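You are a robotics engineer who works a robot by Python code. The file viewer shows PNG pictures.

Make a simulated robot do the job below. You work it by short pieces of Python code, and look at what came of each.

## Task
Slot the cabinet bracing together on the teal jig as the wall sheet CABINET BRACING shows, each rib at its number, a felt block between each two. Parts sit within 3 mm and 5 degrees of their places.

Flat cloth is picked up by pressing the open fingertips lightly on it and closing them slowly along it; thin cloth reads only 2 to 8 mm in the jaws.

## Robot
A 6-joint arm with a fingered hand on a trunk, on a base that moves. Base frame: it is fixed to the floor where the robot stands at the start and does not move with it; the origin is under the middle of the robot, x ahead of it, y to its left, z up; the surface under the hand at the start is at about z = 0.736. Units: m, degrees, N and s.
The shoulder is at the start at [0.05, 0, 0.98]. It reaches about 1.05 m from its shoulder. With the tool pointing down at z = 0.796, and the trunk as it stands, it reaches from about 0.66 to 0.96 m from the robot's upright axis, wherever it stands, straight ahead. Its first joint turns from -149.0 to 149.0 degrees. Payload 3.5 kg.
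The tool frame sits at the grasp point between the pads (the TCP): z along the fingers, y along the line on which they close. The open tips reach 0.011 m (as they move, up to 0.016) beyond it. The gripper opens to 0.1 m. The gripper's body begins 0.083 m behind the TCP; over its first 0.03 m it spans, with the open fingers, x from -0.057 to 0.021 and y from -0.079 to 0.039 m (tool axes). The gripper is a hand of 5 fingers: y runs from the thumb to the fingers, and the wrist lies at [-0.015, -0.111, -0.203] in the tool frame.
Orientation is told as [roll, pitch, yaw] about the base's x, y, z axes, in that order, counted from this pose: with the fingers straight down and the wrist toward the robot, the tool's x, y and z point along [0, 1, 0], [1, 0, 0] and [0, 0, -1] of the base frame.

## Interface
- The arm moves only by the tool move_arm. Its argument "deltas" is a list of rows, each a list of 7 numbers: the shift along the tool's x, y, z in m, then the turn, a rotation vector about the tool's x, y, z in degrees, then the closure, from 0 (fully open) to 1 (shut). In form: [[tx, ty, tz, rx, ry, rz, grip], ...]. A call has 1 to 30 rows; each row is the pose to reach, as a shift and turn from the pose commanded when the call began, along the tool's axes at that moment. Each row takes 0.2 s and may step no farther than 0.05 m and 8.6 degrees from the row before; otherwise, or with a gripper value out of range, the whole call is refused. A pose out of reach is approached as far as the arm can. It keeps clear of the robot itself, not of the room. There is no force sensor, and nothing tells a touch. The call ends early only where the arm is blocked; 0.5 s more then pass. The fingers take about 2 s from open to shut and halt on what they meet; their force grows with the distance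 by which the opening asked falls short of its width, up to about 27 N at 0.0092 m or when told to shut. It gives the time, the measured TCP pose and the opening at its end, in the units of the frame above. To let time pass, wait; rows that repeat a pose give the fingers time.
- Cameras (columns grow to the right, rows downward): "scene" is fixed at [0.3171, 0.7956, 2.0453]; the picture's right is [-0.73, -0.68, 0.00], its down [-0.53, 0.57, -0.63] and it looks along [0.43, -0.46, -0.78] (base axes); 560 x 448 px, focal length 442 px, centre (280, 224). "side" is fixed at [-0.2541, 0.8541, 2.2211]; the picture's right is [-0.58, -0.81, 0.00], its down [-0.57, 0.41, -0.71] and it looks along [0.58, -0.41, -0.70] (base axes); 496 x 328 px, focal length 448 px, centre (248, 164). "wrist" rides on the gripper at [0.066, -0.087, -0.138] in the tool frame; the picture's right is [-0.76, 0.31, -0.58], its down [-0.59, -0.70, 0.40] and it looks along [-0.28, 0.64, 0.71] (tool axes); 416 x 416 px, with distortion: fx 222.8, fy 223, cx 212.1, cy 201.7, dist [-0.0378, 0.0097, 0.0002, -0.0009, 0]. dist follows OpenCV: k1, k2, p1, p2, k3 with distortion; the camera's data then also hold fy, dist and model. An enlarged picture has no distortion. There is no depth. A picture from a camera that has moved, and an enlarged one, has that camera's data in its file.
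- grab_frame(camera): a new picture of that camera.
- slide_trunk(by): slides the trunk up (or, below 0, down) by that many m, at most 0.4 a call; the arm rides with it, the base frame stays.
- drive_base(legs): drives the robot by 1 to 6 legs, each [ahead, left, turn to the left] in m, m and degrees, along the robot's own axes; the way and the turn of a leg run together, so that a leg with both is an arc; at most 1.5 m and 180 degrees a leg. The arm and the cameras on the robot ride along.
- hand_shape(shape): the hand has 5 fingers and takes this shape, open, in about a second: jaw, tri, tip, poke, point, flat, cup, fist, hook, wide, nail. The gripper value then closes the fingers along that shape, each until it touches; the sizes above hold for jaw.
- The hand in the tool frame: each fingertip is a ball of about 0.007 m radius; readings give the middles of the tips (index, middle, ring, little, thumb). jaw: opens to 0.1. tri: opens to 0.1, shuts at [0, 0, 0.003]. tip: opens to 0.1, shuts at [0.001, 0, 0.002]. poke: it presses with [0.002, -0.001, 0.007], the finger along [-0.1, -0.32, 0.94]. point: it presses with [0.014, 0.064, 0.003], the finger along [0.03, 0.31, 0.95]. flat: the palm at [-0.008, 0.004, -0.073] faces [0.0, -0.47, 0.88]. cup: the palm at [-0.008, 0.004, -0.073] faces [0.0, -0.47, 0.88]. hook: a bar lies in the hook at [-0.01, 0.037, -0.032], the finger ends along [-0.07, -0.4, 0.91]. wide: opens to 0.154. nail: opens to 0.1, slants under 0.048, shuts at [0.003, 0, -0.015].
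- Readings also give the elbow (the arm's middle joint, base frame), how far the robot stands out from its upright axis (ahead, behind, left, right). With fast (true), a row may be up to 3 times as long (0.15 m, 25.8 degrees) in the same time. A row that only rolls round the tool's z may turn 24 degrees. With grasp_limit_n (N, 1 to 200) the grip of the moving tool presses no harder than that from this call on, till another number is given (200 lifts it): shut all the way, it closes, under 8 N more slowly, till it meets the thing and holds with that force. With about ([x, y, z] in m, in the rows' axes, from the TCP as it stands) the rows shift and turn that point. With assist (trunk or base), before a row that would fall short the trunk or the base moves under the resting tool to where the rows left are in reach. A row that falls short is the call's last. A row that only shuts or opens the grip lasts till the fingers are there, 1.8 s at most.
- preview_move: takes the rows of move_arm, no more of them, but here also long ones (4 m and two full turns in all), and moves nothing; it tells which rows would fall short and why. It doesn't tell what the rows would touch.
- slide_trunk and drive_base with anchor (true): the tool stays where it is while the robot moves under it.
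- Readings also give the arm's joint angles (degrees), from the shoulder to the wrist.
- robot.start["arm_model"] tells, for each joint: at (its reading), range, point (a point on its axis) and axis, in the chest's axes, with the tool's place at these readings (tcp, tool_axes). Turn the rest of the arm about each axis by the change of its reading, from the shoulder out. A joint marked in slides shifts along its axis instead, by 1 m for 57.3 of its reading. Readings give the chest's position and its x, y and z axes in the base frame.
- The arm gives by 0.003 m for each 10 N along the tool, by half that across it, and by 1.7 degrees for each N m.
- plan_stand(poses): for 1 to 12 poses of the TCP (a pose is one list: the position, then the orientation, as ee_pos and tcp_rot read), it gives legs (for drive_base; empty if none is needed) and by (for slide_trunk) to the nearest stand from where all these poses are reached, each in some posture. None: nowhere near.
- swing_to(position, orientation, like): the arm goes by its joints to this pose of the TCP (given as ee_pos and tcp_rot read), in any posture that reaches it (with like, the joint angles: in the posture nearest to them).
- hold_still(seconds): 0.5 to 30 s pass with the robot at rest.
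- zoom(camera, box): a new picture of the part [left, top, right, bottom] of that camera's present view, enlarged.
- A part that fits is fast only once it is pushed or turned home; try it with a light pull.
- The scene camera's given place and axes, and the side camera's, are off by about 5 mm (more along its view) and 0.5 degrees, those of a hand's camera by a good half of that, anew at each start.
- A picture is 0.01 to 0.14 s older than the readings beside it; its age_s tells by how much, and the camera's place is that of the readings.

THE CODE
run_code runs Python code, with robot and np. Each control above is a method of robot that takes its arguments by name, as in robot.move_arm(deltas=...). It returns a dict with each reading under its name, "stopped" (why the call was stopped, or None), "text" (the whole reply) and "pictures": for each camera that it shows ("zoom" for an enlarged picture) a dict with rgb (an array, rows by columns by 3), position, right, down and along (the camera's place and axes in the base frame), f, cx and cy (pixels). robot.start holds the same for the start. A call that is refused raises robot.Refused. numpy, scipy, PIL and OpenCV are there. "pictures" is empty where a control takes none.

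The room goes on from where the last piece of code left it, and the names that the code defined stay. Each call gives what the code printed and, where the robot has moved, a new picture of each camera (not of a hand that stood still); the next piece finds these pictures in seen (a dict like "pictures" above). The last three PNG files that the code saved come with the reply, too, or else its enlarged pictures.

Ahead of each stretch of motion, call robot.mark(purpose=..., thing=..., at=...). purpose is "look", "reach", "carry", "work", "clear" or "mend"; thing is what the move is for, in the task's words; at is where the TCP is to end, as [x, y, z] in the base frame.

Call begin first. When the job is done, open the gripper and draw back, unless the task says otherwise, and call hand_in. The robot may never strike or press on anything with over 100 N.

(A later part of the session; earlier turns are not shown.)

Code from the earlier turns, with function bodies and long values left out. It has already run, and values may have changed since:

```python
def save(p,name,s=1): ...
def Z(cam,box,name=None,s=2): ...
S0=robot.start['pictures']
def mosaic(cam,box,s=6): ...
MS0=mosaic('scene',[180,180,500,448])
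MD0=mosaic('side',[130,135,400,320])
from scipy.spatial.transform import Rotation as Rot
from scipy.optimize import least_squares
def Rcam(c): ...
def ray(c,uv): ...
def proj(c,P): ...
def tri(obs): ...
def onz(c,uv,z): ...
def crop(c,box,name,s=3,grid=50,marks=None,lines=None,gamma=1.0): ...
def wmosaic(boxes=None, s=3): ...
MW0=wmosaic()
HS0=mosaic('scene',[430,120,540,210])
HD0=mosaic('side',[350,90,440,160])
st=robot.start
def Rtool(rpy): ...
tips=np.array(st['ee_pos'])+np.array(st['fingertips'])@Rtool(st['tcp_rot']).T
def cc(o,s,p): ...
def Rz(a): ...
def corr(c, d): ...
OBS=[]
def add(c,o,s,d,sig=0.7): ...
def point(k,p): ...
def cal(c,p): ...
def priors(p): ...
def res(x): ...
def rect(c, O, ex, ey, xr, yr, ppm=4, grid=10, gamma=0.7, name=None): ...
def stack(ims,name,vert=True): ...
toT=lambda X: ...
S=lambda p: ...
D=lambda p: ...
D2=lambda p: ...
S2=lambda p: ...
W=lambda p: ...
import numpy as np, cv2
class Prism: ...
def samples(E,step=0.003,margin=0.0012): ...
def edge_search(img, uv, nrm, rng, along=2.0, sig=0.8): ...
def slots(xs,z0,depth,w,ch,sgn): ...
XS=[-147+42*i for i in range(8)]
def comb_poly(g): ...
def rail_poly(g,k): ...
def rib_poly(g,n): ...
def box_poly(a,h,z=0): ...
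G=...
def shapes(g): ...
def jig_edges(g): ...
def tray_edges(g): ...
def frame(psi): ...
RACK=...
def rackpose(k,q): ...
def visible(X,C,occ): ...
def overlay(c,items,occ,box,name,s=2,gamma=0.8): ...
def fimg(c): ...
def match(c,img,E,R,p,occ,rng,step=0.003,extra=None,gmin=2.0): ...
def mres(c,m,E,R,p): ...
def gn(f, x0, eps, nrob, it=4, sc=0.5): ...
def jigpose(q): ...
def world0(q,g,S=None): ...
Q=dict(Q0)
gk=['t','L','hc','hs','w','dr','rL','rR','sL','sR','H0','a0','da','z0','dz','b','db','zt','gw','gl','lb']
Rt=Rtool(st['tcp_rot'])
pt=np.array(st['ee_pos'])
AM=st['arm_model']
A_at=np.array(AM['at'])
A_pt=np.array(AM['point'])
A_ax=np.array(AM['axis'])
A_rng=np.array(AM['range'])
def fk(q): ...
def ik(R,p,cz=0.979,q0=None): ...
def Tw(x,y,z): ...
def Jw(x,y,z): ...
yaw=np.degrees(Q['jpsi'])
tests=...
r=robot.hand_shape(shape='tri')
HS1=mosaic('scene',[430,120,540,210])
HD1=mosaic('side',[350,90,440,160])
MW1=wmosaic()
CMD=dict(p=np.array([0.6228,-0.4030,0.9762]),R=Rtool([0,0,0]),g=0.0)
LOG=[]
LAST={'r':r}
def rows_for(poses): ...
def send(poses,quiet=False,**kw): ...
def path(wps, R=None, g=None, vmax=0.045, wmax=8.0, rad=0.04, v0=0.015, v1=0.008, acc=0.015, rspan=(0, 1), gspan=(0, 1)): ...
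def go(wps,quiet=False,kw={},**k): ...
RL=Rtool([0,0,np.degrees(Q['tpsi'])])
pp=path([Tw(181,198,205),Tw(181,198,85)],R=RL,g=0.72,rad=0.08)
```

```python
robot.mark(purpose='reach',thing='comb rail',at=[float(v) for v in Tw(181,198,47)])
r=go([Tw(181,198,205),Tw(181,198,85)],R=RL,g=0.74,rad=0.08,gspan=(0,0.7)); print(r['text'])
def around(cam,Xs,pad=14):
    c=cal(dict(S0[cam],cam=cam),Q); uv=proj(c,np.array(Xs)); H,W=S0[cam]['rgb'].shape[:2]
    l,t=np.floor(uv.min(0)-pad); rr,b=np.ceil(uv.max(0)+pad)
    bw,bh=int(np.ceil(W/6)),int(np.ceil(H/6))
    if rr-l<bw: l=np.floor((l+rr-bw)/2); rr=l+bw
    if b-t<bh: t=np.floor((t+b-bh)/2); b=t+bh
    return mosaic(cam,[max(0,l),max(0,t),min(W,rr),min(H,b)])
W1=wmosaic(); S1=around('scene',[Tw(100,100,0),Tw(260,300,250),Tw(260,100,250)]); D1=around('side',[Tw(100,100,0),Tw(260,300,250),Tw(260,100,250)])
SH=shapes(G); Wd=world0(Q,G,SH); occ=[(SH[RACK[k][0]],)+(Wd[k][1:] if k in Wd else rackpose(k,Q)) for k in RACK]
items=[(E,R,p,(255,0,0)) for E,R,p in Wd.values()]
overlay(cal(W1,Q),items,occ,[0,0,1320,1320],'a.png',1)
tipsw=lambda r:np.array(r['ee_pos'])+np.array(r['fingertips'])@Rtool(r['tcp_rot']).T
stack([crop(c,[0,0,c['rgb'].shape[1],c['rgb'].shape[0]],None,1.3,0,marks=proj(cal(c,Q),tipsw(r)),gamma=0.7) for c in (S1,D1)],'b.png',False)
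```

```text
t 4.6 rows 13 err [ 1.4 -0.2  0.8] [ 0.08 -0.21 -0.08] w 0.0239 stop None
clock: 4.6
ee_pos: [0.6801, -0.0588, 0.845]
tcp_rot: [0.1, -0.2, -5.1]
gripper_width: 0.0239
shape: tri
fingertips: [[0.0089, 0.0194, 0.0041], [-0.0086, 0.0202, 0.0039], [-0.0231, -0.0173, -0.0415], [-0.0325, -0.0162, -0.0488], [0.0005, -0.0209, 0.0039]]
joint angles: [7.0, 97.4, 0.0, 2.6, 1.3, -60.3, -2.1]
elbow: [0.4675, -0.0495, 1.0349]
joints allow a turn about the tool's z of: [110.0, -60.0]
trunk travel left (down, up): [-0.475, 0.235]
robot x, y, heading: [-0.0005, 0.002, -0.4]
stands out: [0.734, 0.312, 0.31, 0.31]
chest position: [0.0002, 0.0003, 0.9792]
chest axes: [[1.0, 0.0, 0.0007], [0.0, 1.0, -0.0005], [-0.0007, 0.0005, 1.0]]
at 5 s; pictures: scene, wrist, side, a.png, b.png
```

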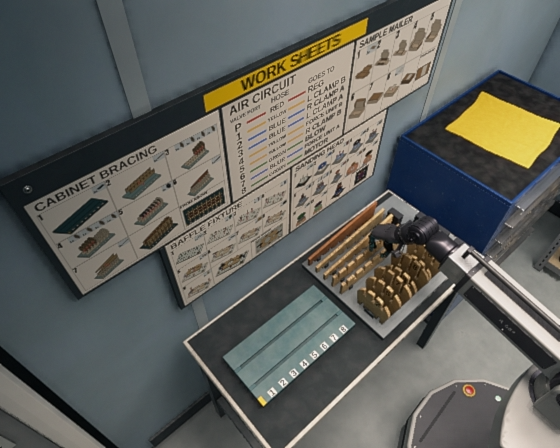

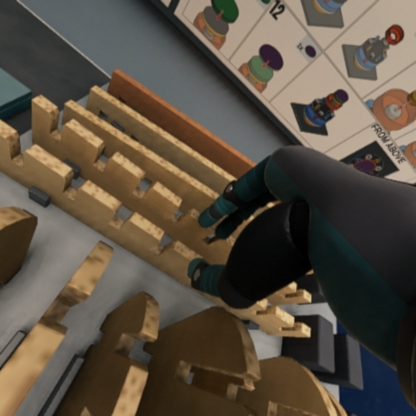

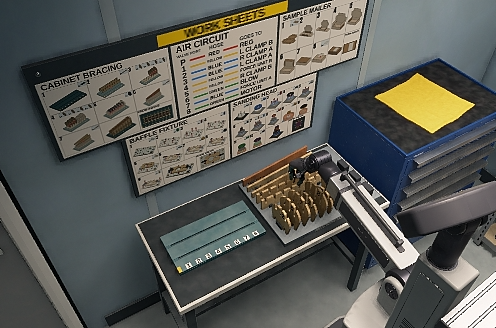

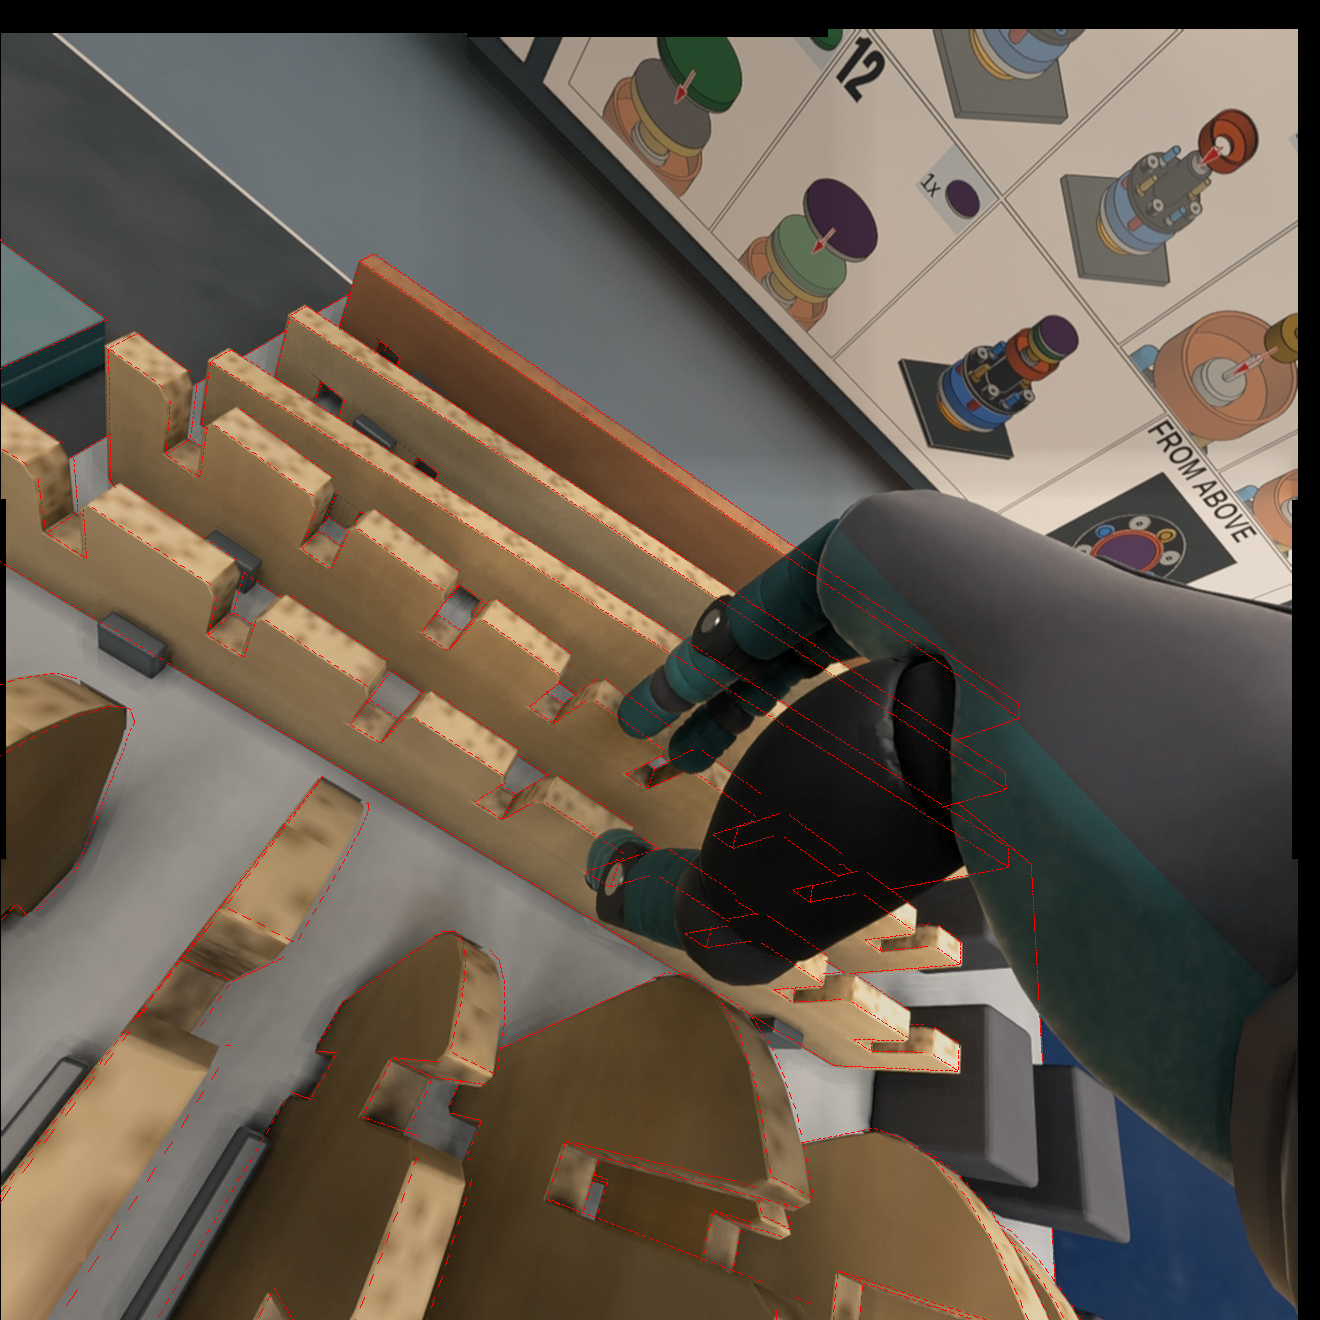

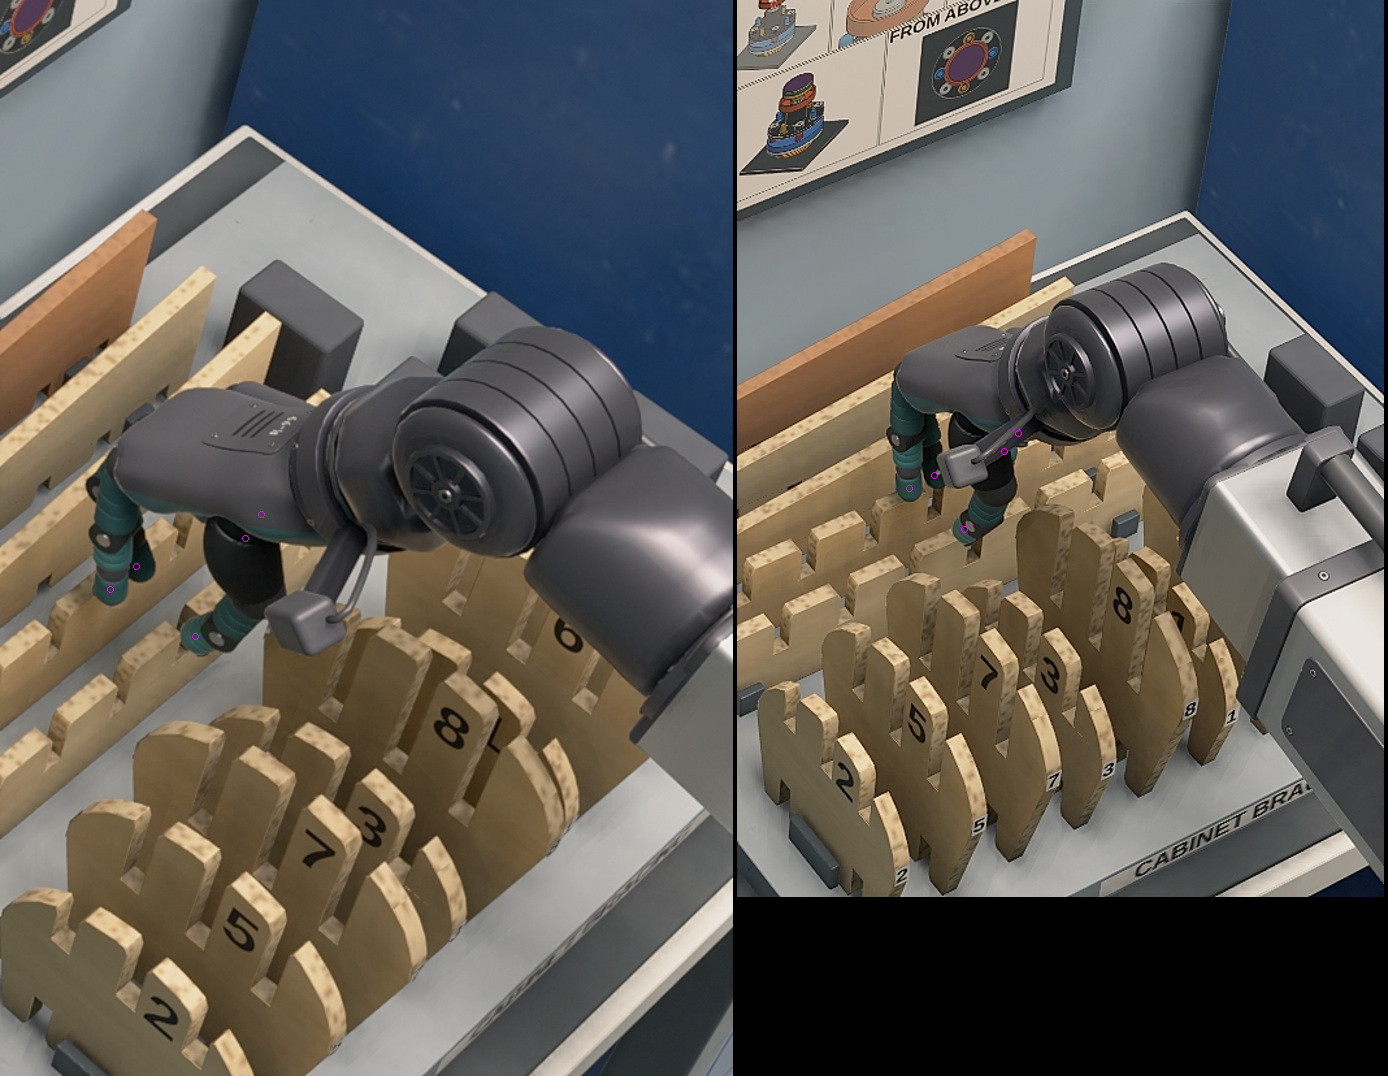

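```python
def capsules(r,wrist):
    ft=np.array(r['fingertips'])*1000; C=[]
    for i,mcp in ((0,(12,28,-72)),(1,(-8,30,-78))):
        t=ft[i]
        if t[2]>-20:
            pip=np.array([(t[0]+mcp[0])/2,max(t[1],(t[1]+mcp[1])/2+10),-34]); C+=[(t,pip,11),(pip,mcp,13)]
        else: C+=[(t,(t[0],25,-38),12),((t[0],25,-38),mcp,13)]
    t=ft[4]; ip=np.array([0,t[1]-9,-16]); mp=np.array([0,t[1]*0.4-24,-45]); C+=[(t,ip,11),(ip,mp,14),(mp+[0,4,-14],(0,-30,-75),22)]
    C+=[(ft[2],(-25,25,-38),12),(ft[3],(-40,20,-45),12)]
    if not wrist: C+=[((0,20,-82),(-10,-60,-135),30),((-38,15,-85),(-25,-60,-135),30),((-15,-60,-140),(-15,-111,-203),45),((-15,-111,-203),(-15,-111,-204),68),((66,-87,-138),(30,-90,-160),25)]
    R=Rtool(r['tcp_rot']); p=np.array(r['ee_pos']); W=[(p+R@np.array(a,float)/1000,p+R@np.array(b,float)/1000,c/1000) for a,b,c in C]
    if not wrist:
        w=p+R@np.array([-0.015,-0.111,-0.203]); W.append((w,np.array(r['chest position'])+[0.05,0,0],0.07))
    return W
PALM=np.array([(812,560),(830,505),(900,480),(1000,505),(1320,600),(1320,1320),(1270,1320),(1215,1190),(1060,1070),(985,970),(945,850),(900,670),(830,630)],np.float32)
def handfree(r,wrist):
    Cs=capsules(r,wrist)
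    def f(c,X):
        ok=np.ones(len(X),bool); O=c['position']; d=X-O; L=np.linalg.norm(d,axis=1); d=d/L[:,None]
        for a,b,rad in Cs:
            n=max(2,int(np.linalg.norm(b-a)/(rad*0.5))+1)
            for s in np.linspace(0,1,n):
                m=a+s*(b-a)-O; t=np.minimum(d@m,L); ok&=np.linalg.norm(d*t[:,None]-m,axis=1)>rad
        if wrist:
            uv=(proj(c,X)-[c['cx'],c['cy']])/c['f']*668.4+660
            ok&=np.array([cv2.pointPolygonTest(PALM,(float(u),float(v)),False)<0 for u,v in uv])
            ok&=(uv[:,0]>14)&(uv[:,0]<1282)&(uv[:,1]>45)&(uv[:,1]<1312)
        return ok
    return f
MW0['r']=st; W1['r']=r; MS0['r']=st; MD0['r']=st
Q['pz']=Q['jz']
def rackpose(k,q):
    sh,x,y=RACK[k]; F=frame(q['tpsi']); p=np.array([q['tx'],q['ty'],q['pz']])+F@np.array([x,y,0])*1e-3
    return (F@Rz(-np.pi/2) if sh[:3] in('rib','blk') else F),p
for k in ('hc','hs','dr','rL','rR','sL','sR','H0','z0','db','zt'): G[k]-=1.5
def calib(views,rngs,gk):
    global SH
    for i,v in enumerate(views):
        if v['cam']=='wrist':
            for j in range(6): Q.setdefault(f'n{i}_{j}',0.)
    qk=list(Q)
    def cam(i,q):
        c=cal(views[i],q)
        return corr(c,np.array([q[f'n{i}_{j}'] for j in range(6)])) if views[i]['cam']=='wrist' else c
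    for rng in rngs:
        SH=shapes(G); Wd=world0(Q,G,SH); occ=[(SH[RACK[k][0]],)+(Wd[k][1:] if k in Wd else rackpose(k,Q)) for k in RACK]; M=[]
        for vi,v in enumerate(views):
            c=cam(vi,Q); hf=handfree(v['r'],v['cam']=='wrist')
            for k,(E,R,p) in Wd.items():
                m=match(c,fimg(v),E,R,p,occ,rng*(1.5 if v['cam']=='wrist' else 1),extra=hf)
                if m: M.append((vi,k,m))
        nr=sum(len(m['I']) for _,_,m in M); cache={}
        def f(x):
            q=dict(zip(qk,x[:len(qk)])); g=dict(G); g.update(zip(gk,x[len(qk):])); key=tuple(x[len(qk):])
            if key not in cache: cache[key]=shapes(g)
            W=world0(q,g,cache[key]); C=[cam(i,q) for i in range(len(views))]
            r=[mres(C[vi],m,*W[k]) for vi,k,m in M]
            r.append(np.array(priors(q))); r.append(np.array([q[k]/0.002 for k in qk if k[:3] in('rib','com','rai','spi')]))
            r.append(np.array([q[k]/(0.0005 if int(k[-1])<3 else 0.0015) for k in qk if k[0]=='n'])); r.append([(q['pz']-q['jz'])/0.00005])
            for c,k,uv,sig in OBS:
                if k.startswith('tip'): r.append((proj(cal(c,q),tips[int(k[3])])-uv)/sig)
            return np.concatenate(r)
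        x,r_,cov=gn(f,[Q[k] for k in qk]+[G[k] for k in gk],np.array([1e-5]*len(qk)+[0.01]*len(gk)),nr)
        Q.update(zip(qk,x[:len(qk)])); G.update(zip(gk,x[len(qk):])); print(rng,nr,np.median(np.abs(r_[:nr])))
    SH=shapes(G); return [cam(i,Q) for i in range(len(views))]
CV=calib([MS0,MD0,MW0,W1],(5,3,2,1.5),gk)
print({k:round(float(v),2) for k,v in G.items()}); print({k:round(float(v)*1000,2) for k,v in Q.items()})
Wd=world0(Q,G,SH); occ=[(SH[RACK[k][0]],)+(Wd[k][1:] if k in Wd else rackpose(k,Q)) for k in RACK]
overlay(CV[3],[(E,R,p,(255,0,0)) for E,R,p in Wd.values()],occ,[0,300,800,1100],'a.png',1.8)
```

```text
5 13441 0.1624166942107292
3 13228 0.15532009877426023
2 13182 0.15357028045877197
1.5 13110 0.1532182868006092
{'t': 9.17, 'L': 336.03, 'hc': 57.34, 'hs': 31.98, 'w': 9.86, 'dr': 13.9, 'rL': 30.41, 'rR': 78.56, 'sL': 38.34, 'sR': 86.36, 'H0': 93.58, 'dH': 6.0, 'a0': 61.02, 'da': 1.5, 'z0': 42.06, 'dz': 6.06, 'b': 52.02, 'db': 25.42, 'zt': 71.38, 'bl': 54.0, 'bw': 30.0, 'bh': 52.0, 'gw': 10.73, 'gl': 338.18, 'gd': 6.0, 'lb': 0.31}
{'s0': 1.43, 's1': -0.07, 's2': 8.91, 's3': -10.03, 's4': 6.16, 's5': 8.18, 'd0': -0.5, 'd1': 2.74, 'd2': -0.81, 'd3': 2.06, 'd4': -0.39, 'd5': 1.22, 'w0': -1.36, 'w1': 1.46, 'w2': 0.24, 'w3': 1.54, 'w4': 2.31, 'w5': 1.18, 'tx': 497.02, 'ty': 139.13, 'tz': 757.61, 'tpsi': -86.85, 'jx': 700.72, 'jy': 341.93, 'jz': 758.44, 'jpsi': -86.35, 'combAx': -1.07, 'combAy': -1.1, 'combBx': -1.08, 'combBy': -1.06, 'railAx': -1.02, 'railAy': -1.11, 'railBx': -1.06, 'railBy': -1.07, 'spinex': -1.09, 'spiney': -1.0, 'rib2x': -1.05, 'rib2y': -0.07, 'rib5x': -1.1, 'rib5y': -0.11, 'rib7x': -1.0, 'rib7y': -0.09, 'rib3x': -1.02, 'rib3y': -0.06, 'rib8x': -1.08, 'rib8y': -0.1, 'rib1x': -0.95, 'rib1y': -0.04, 'rib6x': -1.0, 'rib6y': -0.11, 'rib4x':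 -0.94, 'rib4y': -0.07, 'pz': 758.37, 'n2_0': -0.09, 'n2_1': -0.22, 'n2_2': -0.39, 'n2_3': 0.7, 'n2_4': -0.03, 'n2_5': 0.06, 'n3_0': 0.02, 'n3_1': 0.2, 'n3_2': 0.38, 'n3_3': -0.67, 'n3_4': 0.24, 'n3_5': -0.02}
at 5 s; pictures: a.png
```

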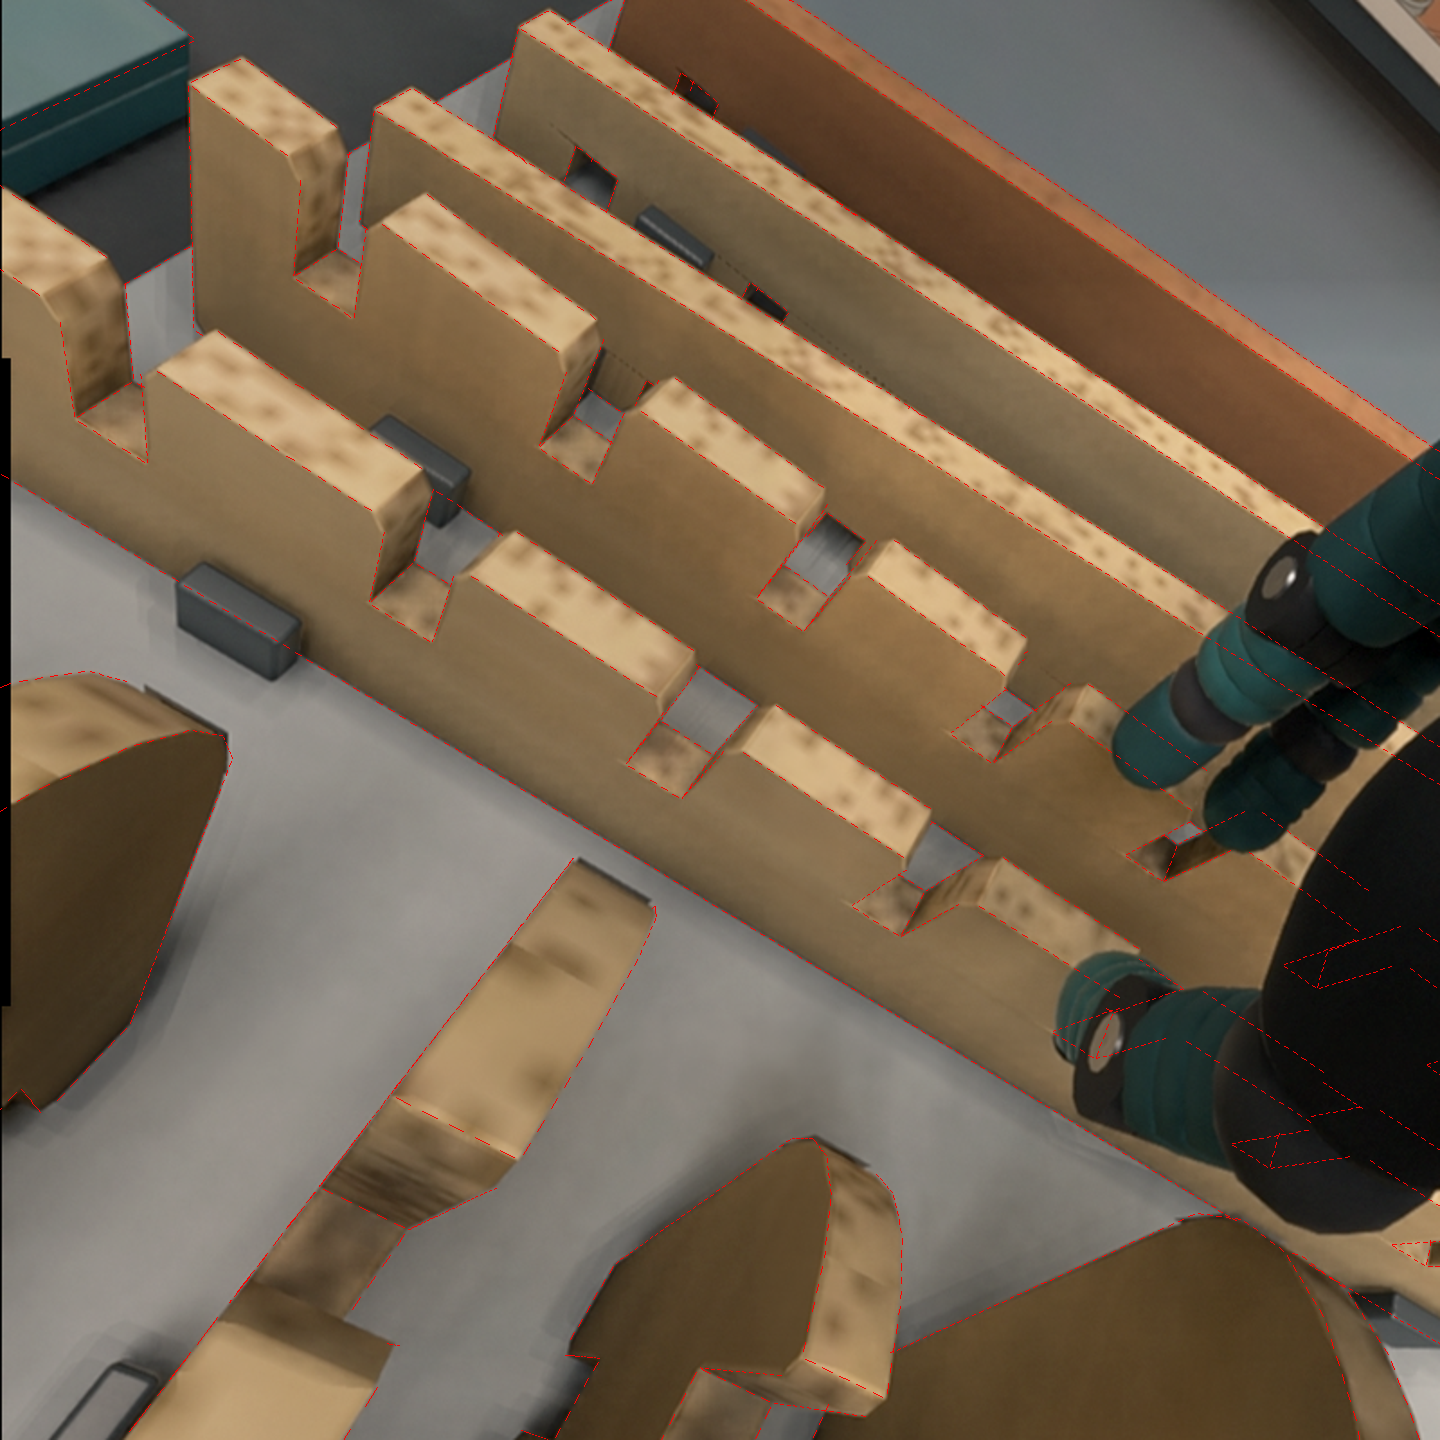

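```python
for v,rr in ((MW0,st),(MW1,dict(ee_pos=[0.6224,-0.403,0.9764],tcp_rot=[0,-0.1,0.1])),(W1,r)):
    R=Rtool(rr['tcp_rot']); print((R.T@(v['position']-np.array(rr['ee_pos']))*1000).round(2),(Rcam(v)@R).round(4).ravel())
r2=robot.grab_frame(camera='wrist'); print(r2['text'])
print(fk(np.array(r['joint angles']))[1]+np.array(r['chest position']))
print(Wd['combA'][2],CMD['p'])
```

```text
[  65.85  -85.09 -138.4 ] [-0.7574  0.3051 -0.5773 -0.5879 -0.7034  0.3995 -0.2842  0.642   0.7121]
[  65.85  -84.94 -138.55] [-0.7576  0.3054 -0.5769 -0.5877 -0.7038  0.3992 -0.2841  0.6414  0.7126]
[  67.08  -86.4  -138.89] [-0.7564  0.3059 -0.5782 -0.5883 -0.7045  0.3969 -0.2859  0.6404  0.7129]
taken
[ 0.6805 -0.0581  0.8439]
[ 0.6776 -0.0572  0.7584] [ 0.6787 -0.0586  0.8442]
at 5 s; pictures: none, as the robot has not moved
```

```python
OFF=np.array([0.0009,0.0002,0.0005])
RL=Rtool([0,0,np.degrees(Q['tpsi'])])
pg=Wd['combA'][2]+[0,0,0.0503]-OFF
robot.mark(purpose='reach',thing='comb rail',at=[float(v) for v in pg])
pp=path([np.r_[pg[:2],pg[2]+0.018],pg],R=RL,rad=0.01); pp.append((pg,RL,1.0))
r=send(pp); print(r['fingertips'],r['joint angles'])
W2=wmosaic(); W2['r']=r
overlay(cal(W2,Q),[(E,R,p,(255,0,0)) for E,R,p in Wd.values()],occ,[0,200,1100,1200],'a.png',1.2)
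```

```text
t 6.9 rows 4 err [ 0.2  0.7 -0.4] [ 0.09 -0.11 -0.12] w 0.0045 stop None
[[0.0093, 0.008, 0.0027], [-0.0086, 0.0079, 0.0028], [-0.0235, -0.0176, -0.043], [-0.0325, -0.0155, -0.0501], [0.0005, -0.0115, 0.0031]] [6.9, 93.4, 0.0, 2.3, 1.3, -56.3, -2.1]
at 7 s; pictures: scene, wrist, side, a.png
```

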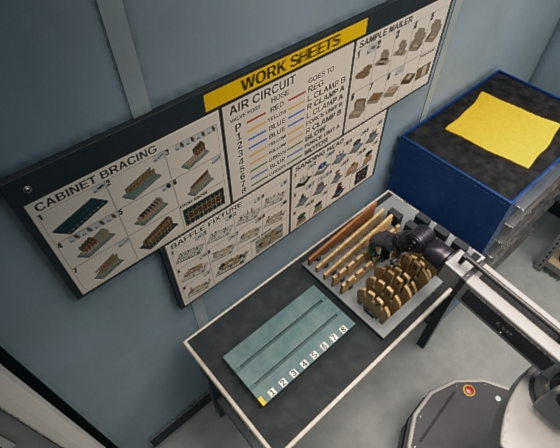

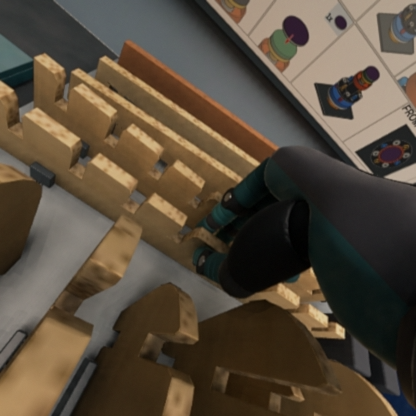

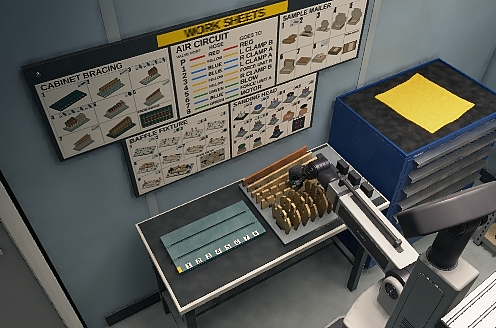

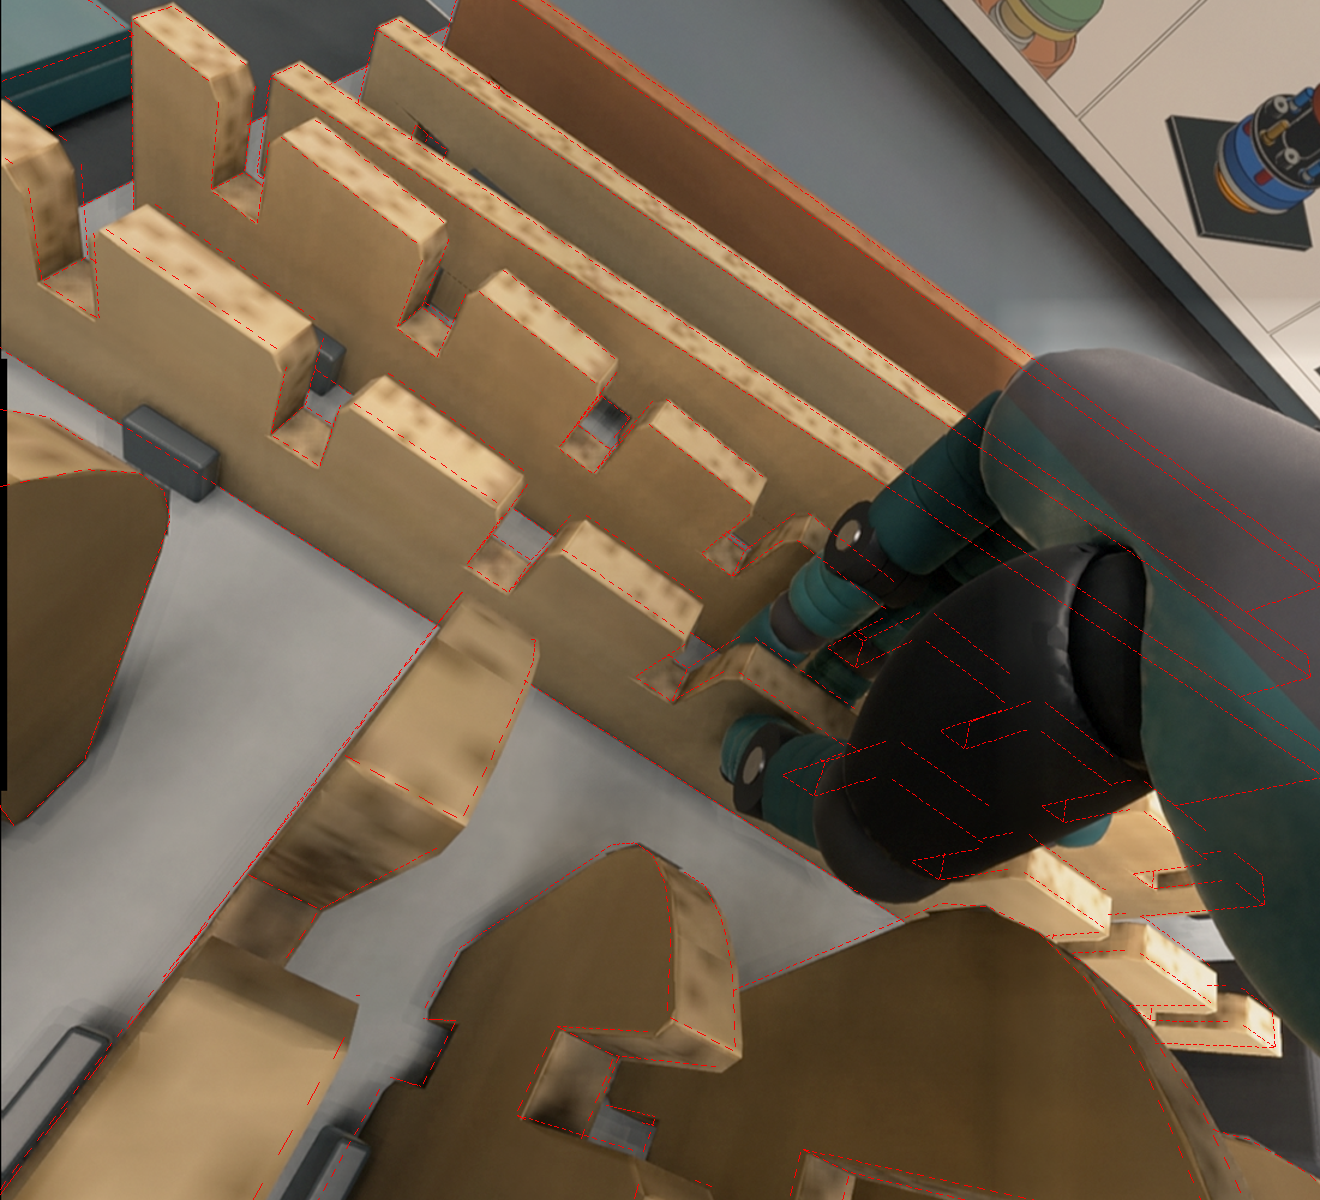

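```python
POSE={k:(Wd[k][1:] if k in Wd else rackpose(k,Q)) for k in RACK}; SHK={k:RACK[k][0] for k in RACK}
HE=np.array([0.066,-0.087,-0.138]); HER=None
def target(k,slot=None):
    F,p=jigpose(Q)
    if k.startswith('comb'): return F,Jw(0,slot,-G['gd'])
    if k.startswith('rib'): return F@Rz(-np.pi/2),Jw(XS[int(k[3])-1],0,0)
    if k.startswith('blk'): return F@Rz(-np.pi/2),Jw((XS[slot-1]+XS[slot])/2,0,0)
    return F,Jw(0,slot,G['zt']-G['dr'])
def corners(k,R,p):
    pr=SH[SHK[k]]; return np.array([p+R@np.array([x,0,z])*1e-3 for x in (pr.lo[0],pr.hi[0]) for z in (pr.lo[1],pr.hi[1])])
def look(Xs,wrist=True):
    r=LAST['r']; V=[around('scene',Xs,8),around('side',Xs,8)]+([wmosaic()] if wrist else [])
    for v in V: v['r']=r
    return V
def statics(excl):
    W={k:(SH[SHK[k]].E,)+tuple(POSE[k]) for k in POSE if k not in excl and k[:3]!='blk'}
    W['jig']=(jig_edges(G),)+jigpose(Q); return W
def dpose(R,p,d,c): 
    dR=Rot.from_rotvec(d[3:]).as_matrix(); return dR@R,c+dR@(p-c)+d[:3]
def fitpart(k,V,R,p,rngs=(12,8,5,3,2,1.5),verbose=True,prior=(0.01,0.1)):
    pr=SH[SHK[k]]; St=statics([k]); occ0=[(SH[SHK[j]],)+tuple(POSE[j]) for j in POSE if j!=k]
    C=[cal(v,Q) for v in V]; HF=[handfree(v['r'],v['cam']=='wrist') for v in V]; dw=np.zeros(6); iw=[i for i,v in enumerate(V) if v['cam']=='wrist']
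    R_0,p_0=R,p; MSt=[]; tot=np.zeros(6)
    for it,rng in enumerate(rngs):
        occ=occ0+[(pr,R,p)]; cen=p+R@np.array([0,0,pr.hi[1]/2000]); Cc=[corr(c,dw) if i in iw else c for i,c in enumerate(C)]
        M=[match(c,fimg(v),pr.E,R,p,occ,rng*(1.6 if i in iw else 1),step=0.002,extra=hf) for i,(c,v,hf) in enumerate(zip(Cc,V,HF))]
        MSt=[]
        for i in iw:
            for j,(E,Rj,pj) in St.items():
                m=match(Cc[i],fimg(V[i]),E,Rj,pj,occ,min(rng,4)*1.6,extra=HF[i])
                if m: MSt.append((i,j,m))
        nr=sum(len(m['I']) for m in M if m)+sum(len(m['I']) for _,_,m in MSt)
        def f(x):
            R2,p2=dpose(R,p,x[:6],cen); Cx=[corr(c,x[6:]) if i in iw else c for i,c in enumerate(C)]
            o=[mres(c,m,pr.E,R2,p2)*(0.6 if i in iw else 1) for i,(c,m) in enumerate(zip(Cx,M)) if m]+[mres(Cx[i],m,*St[j])*0.6 for i,j,m in MSt]
            return np.concatenate(o+[x[6:9]/0.0005,x[9:]/0.0015,(tot+x[:6])[:3]/prior[0],(tot+x[:6])[3:]/prior[1]])
        x,res_,cov=gn(f,np.r_[np.zeros(6),dw],np.full(12,1e-5),nr,sc=max(0.4,rng/5))
        R,p=dpose(R,p,x[:6],cen); dw=x[6:]; tot+=x[:6]
    Cc=[corr(c,dw) if i in iw else c for i,c in enumerate(C)]
    q=[(len(m['I']),round(float(np.median(np.abs(mres(c,m,pr.E,R,p)))),2)) if m else None for c,m in zip(Cc,M)]
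    if verbose: print('fit',k,q,'wrist fix',(dw[:3]*1000).round(1),np.degrees(dw[3:]).round(2),'moved',(tot[:3]*1000).round(1),np.degrees(tot[3:]).round(2))
    return R,p,Cc,q
def report(R,p,Rt_,pt_,label='vs target'):
    F=jigpose(Q)[0]; d=F.T@(p-pt_)*1000; a=np.degrees(F.T@Rot.from_matrix(R@Rt_.T).as_rotvec())
    print(label,'(right,away,up) mm',d.round(2),'deg',a.round(2)); return d,a
def show(k,V,Cc,R,p,name='a.png',H=620,Xs=None,tgt=None):
    pr=SH[SHK[k]]; occ=[(SH[SHK[j]],)+tuple(POSE[j]) for j in POSE if j!=k]+[(pr,R,p)]; ims=[]
    for v,c in zip(V,Cc):
        c=dict(c); c['rgb']=v['rgb']; uv=proj(c,corners(k,R,p) if Xs is None else Xs); h,w=v['rgb'].shape[:2]
        l,t=np.maximum(uv.min(0)-40,0); rr,b=np.minimum(uv.max(0)+40,[w,h])
        ims.append(overlay(c,[(pr.E,R,p,(255,0,0))],occ,[l,t,rr,b],None,min(H/(b-t),640/(rr-l))))
    stack(ims,name,False)
def intool(R,p): return CMD['R'].T@R,CMD['R'].T@(p-CMD['p'])
def fromtool(h): return CMD['R']@h[0],CMD['p']+CMD['R']@h[1]
def toolfor(h,R,p): Rt_=R@h[0].T; return Rt_,p-Rt_@h[1]
R,p,Cc,q=fitpart('combA',[W2],*POSE['combA'],rngs=(6,4,2,1.5)); report(R,p,*POSE['combA'],'vs rack')
HELD=intool(R,p); print(HELD)
UP=np.array([0,0,0.001])
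Rg,pg=target('combA',34); Rt_,pt_=toolfor(HELD,Rg,pg)
robot.mark(purpose='carry',thing='comb rail',at=[float(v) for v in pt_])
r=go([CMD['p']+UP*90,pt_+UP*100,pt_+UP*26],R=Rt_,rad=0.05,v0=0.008,rspan=(0.15,0.9))
V=look(corners('combA',*fromtool(HELD))); R,p,Cc,q=fitpart('combA',V,*fromtool(HELD)); report(R,p,Rg,pg); show('combA',V,Cc,R,p); print(r['fingertips'])
```

```text
fit combA [(406, 0.24)] wrist fix [-0.7 -0.3  0.8] [0.08 0.07 0.02] moved [-1.   0.1  0. ] [-0.02 -1.19 -0.02]
vs rack (right,away,up) mm [-0.1  -0.38  0.01] deg [ 1.19  0.08 -0.02]
(array([[-1.    , -0.0003, -0.0014],
       [-0.0003,  0.9998, -0.0207],
       [ 0.0014, -0.0207, -0.9998]]), array([0.0004, 0.0005, 0.0498]))
t 10.5 rows 15 err [ 0.5 -0.9 -1.3] [-0.11  0.12 -0.07] w 0.0 stop None
fit combA [(126, 0.64), (218, 0.38), (223, 0.65)] wrist fix [-1.4  0.2  1.3] [-0.07 -0.04  0.02] moved [-1.1 -1.3 -1.3] [1.75 1.88 1.34]
vs target (right,away,up) mm [ 0.58 -2.02 24.7 ] deg [-2.03  1.57  1.34]
[[0.0095, 0.005, 0.0021], [-0.0102, 0.0074, 0.0032], [-0.0233, -0.02, -0.055], [-0.0324, -0.0182, -0.0629], [0.0005, -0.0115, 0.0031]]
at 11 s; pictures: scene, wrist, side, a.png
```

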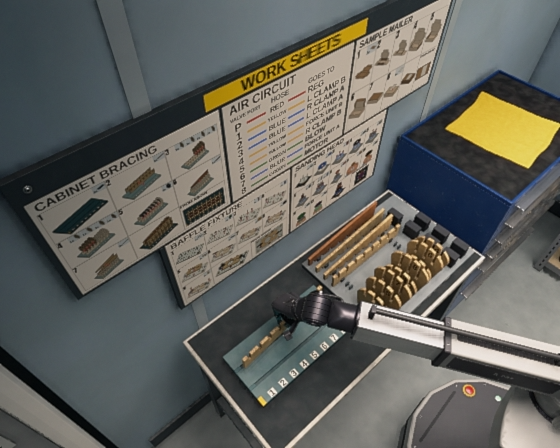

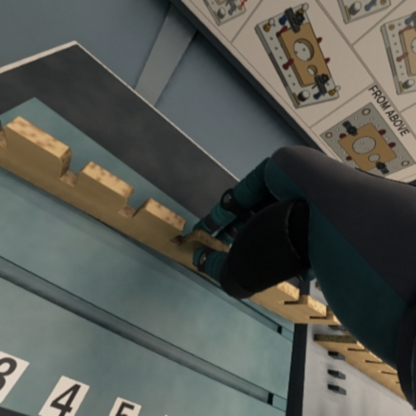

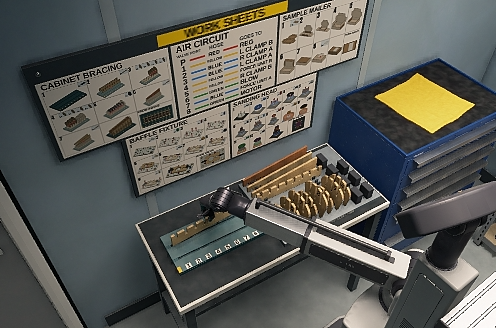

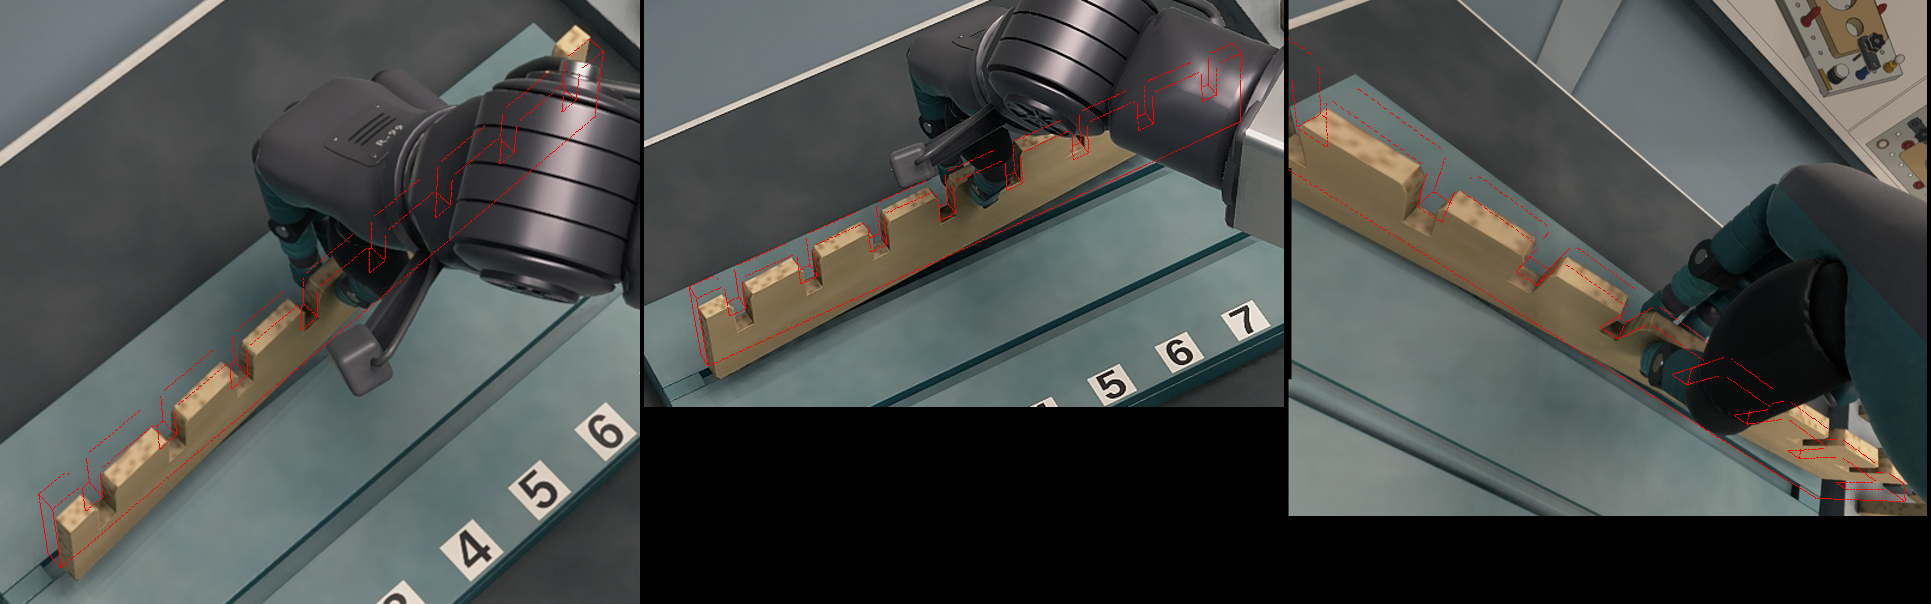

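```python
def gradmaps(v,sig):
    key=('_g',sig)
    if key not in v:
        a=cv2.GaussianBlur(fimg(v),(0,0),1.0); gx=cv2.Sobel(a,cv2.CV_32F,1,0,ksize=3)/8; gy=cv2.Sobel(a,cv2.CV_32F,0,1,ksize=3)/8
        xx,xy,yy=(gx*gx).sum(2),(gx*gy).sum(2),(gy*gy).sum(2); m=np.sqrt(xx+yy)+1e-3; s=np.minimum(np.maximum(m-1.5,0),10)/m**2
        v[key]=cv2.GaussianBlur(np.dstack([(xx-yy)*s,2*xy*s]),(0,0),sig)
    return v[key]
def coarse(k,V,R,p,cen,sd=(0.002,0.002,0.002,0.06,0.06,0.08),N=1500,seed=0):
    rs=np.random.RandomState(seed); pr=SH[SHK[k]]; occ=[(SH[SHK[j]],)+tuple(POSE[j]) for j in POSE if j!=k]+[(pr,R,p)]
    X,Dd,_,_=samples(pr.E,0.004); X=X@R.T+p; Dd=Dd@R.T; S=[]
    for v in V:
        c=cal(v,Q); ok=visible(X,c['position'],occ)&((X-c['position'])@c['along']>0.05); ok[ok]=handfree(v['r'],v['cam']=='wrist')(c,X[ok])
        if ok.sum()<3: continue
        tg=proj(c,X[ok]+Dd[ok]*0.001)-proj(c,X[ok]); tg/=np.linalg.norm(tg,axis=1)[:,None]
        S.append((v,c,X[ok]-cen,np.c_[tg[:,1]**2-tg[:,0]**2,-2*tg[:,0]*tg[:,1]]))
    def score(D,sig):
        Rs=Rot.from_rotvec(D[:,3:]).as_matrix(); s=np.zeros(len(D))
        for v,c,Y,o in S:
            g=gradmaps(v,sig*(1.6 if v['cam']=='wrist' else 1)); Wp=np.einsum('nij,kj->nki',Rs,Y)+cen+D[:,None,:3]
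            uv=proj(c,Wp.reshape(-1,3)).reshape(len(D),-1,2).astype(np.float32)-0.5
            s+=(cv2.remap(g,uv[...,0],uv[...,1],cv2.INTER_LINEAR)*o).sum((1,2))*(1.3 if v['cam']=='wrist' else 1)
        return s
    sd=np.array(sd); D=rs.randn(N*3,6)*sd; D[0]=0
    for i,(sig,f_) in enumerate(((3,.3),(3,.2),(2,.12),(2,.08),(1.2,.04),(1.2,.02))):
        s=score(D,sig); top=D[np.argsort(-s)[:30]]; D=np.vstack([top,top[rs.randint(0,30,N)]+rs.randn(N,6)*sd*f_*[2,2,2,1,1,1]])
    s=score(D,1.2); d=D[s.argmax()]
    return dpose(R,p,d,cen)
R,p=coarse('combA',V,*fromtool(HELD),CMD['p']); R,p,Cc,q=fitpart('combA',V,R,p,rngs=(4,3,2,1.5)); report(R,p,Rg,pg); show('combA',V,Cc,R,p)
```

```text
fit combA [(334, 0.18), (380, 0.11), (390, 0.31)] wrist fix [-1.4  0.1  1.4] [-0.03 -0.03  0.03] moved [ 0.3  0.3 -1.1] [ 0.18 -0.16  0.14]
vs target (right,away,up) mm [ 0.85  0.11 24.17] deg [1.75 0.45 4.78]
at 11 s; pictures: a.png
```

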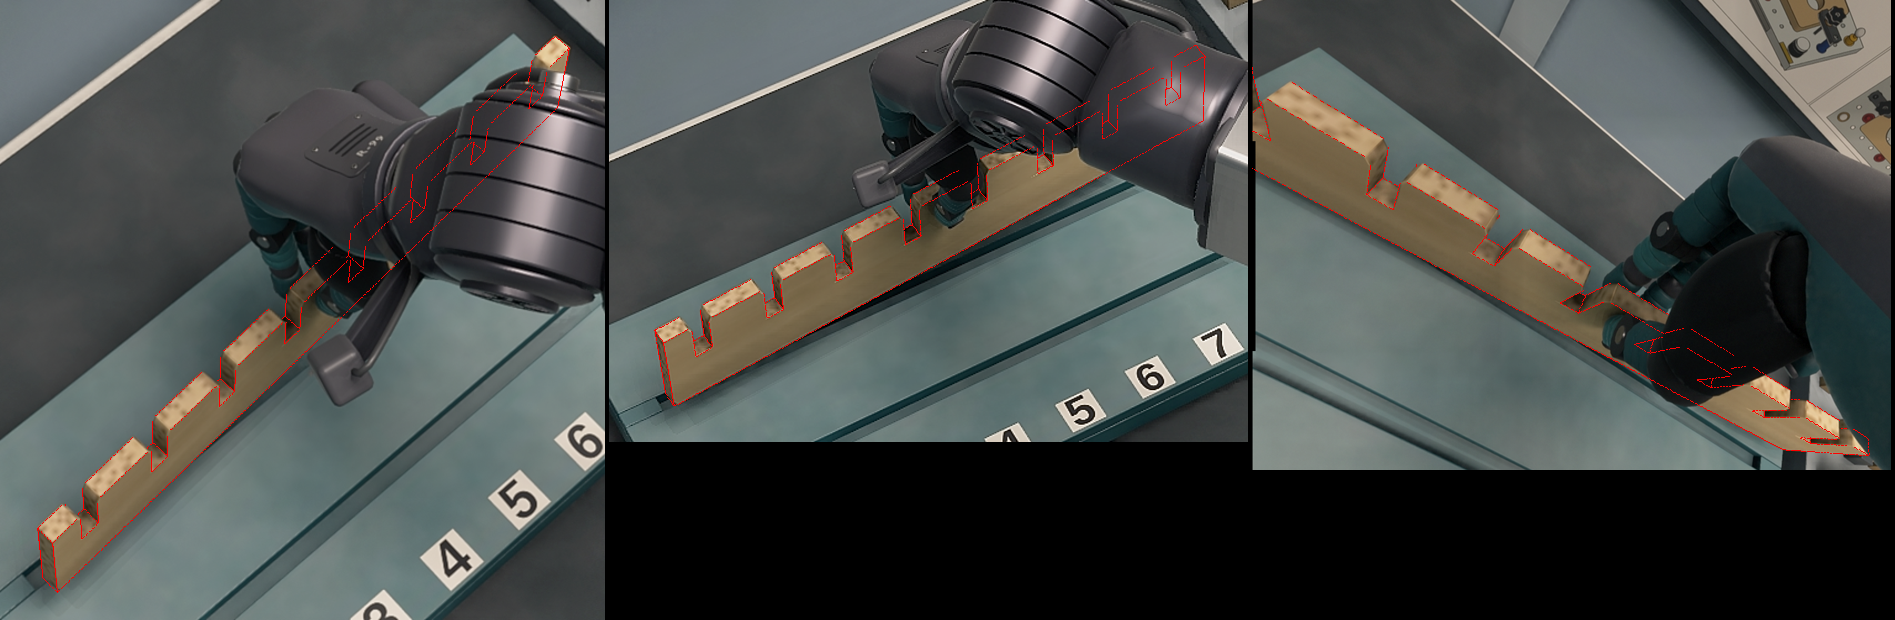

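```python
def measure(k,Rg,pg,wide=False,name='a.png'):
    global HELD
    R,p=fromtool(HELD); V=look(corners(k,R,p))
    R,p=coarse(k,V,R,p,CMD['p'],sd=(0.002,0.002,0.002,0.06,0.06,0.08) if wide else (0.001,0.001,0.001,0.012,0.012,0.015),N=1500 if wide else 500)
    R,p,Cc,q=fitpart(k,V,R,p,rngs=(4,3,2,1.5)); d,a=report(R,p,Rg,pg); HELD=intool(R,p); LAST.update(V=V,Cc=Cc,R=R,p=p)
    if name: show(k,V,Cc,R,p,name)
    print('tips',(np.array(LAST['r']['fingertips'])[[0,1,4]]*1000).round(1).tolist())
    return d,a
HELD=intool(R,p)
Rt_,pt_=toolfor(HELD,Rg,pg+UP*9)
r=go([pt_],R=Rt_,v0=0.006,v1=0.004,acc=0.004,wmax=2.5)
measure('combA',Rg,pg)
```

```text
t 11.6 rows 3 err [1.6 0.  0.2] [ 0.3  -0.07  0.12] w 0.0 stop None
fit combA [(320, 0.35), (400, 0.38), (430, 0.39)] wrist fix [-1.2 -0.5  2.7] [-0.06  0.05  0.02] moved [ 0.8 -0.6 -0.1] [-0.54 -0.43  0.09]
vs target (right,away,up) mm [0.21 1.75 8.67] deg [-0.35 -1.1  -3.15]
tips [[8.6, 7.3, 2.3], [-9.1, 6.8, 2.8], [0.8, -11.0, 3.6]]
at 12 s; pictures: scene, wrist, side, a.png
```

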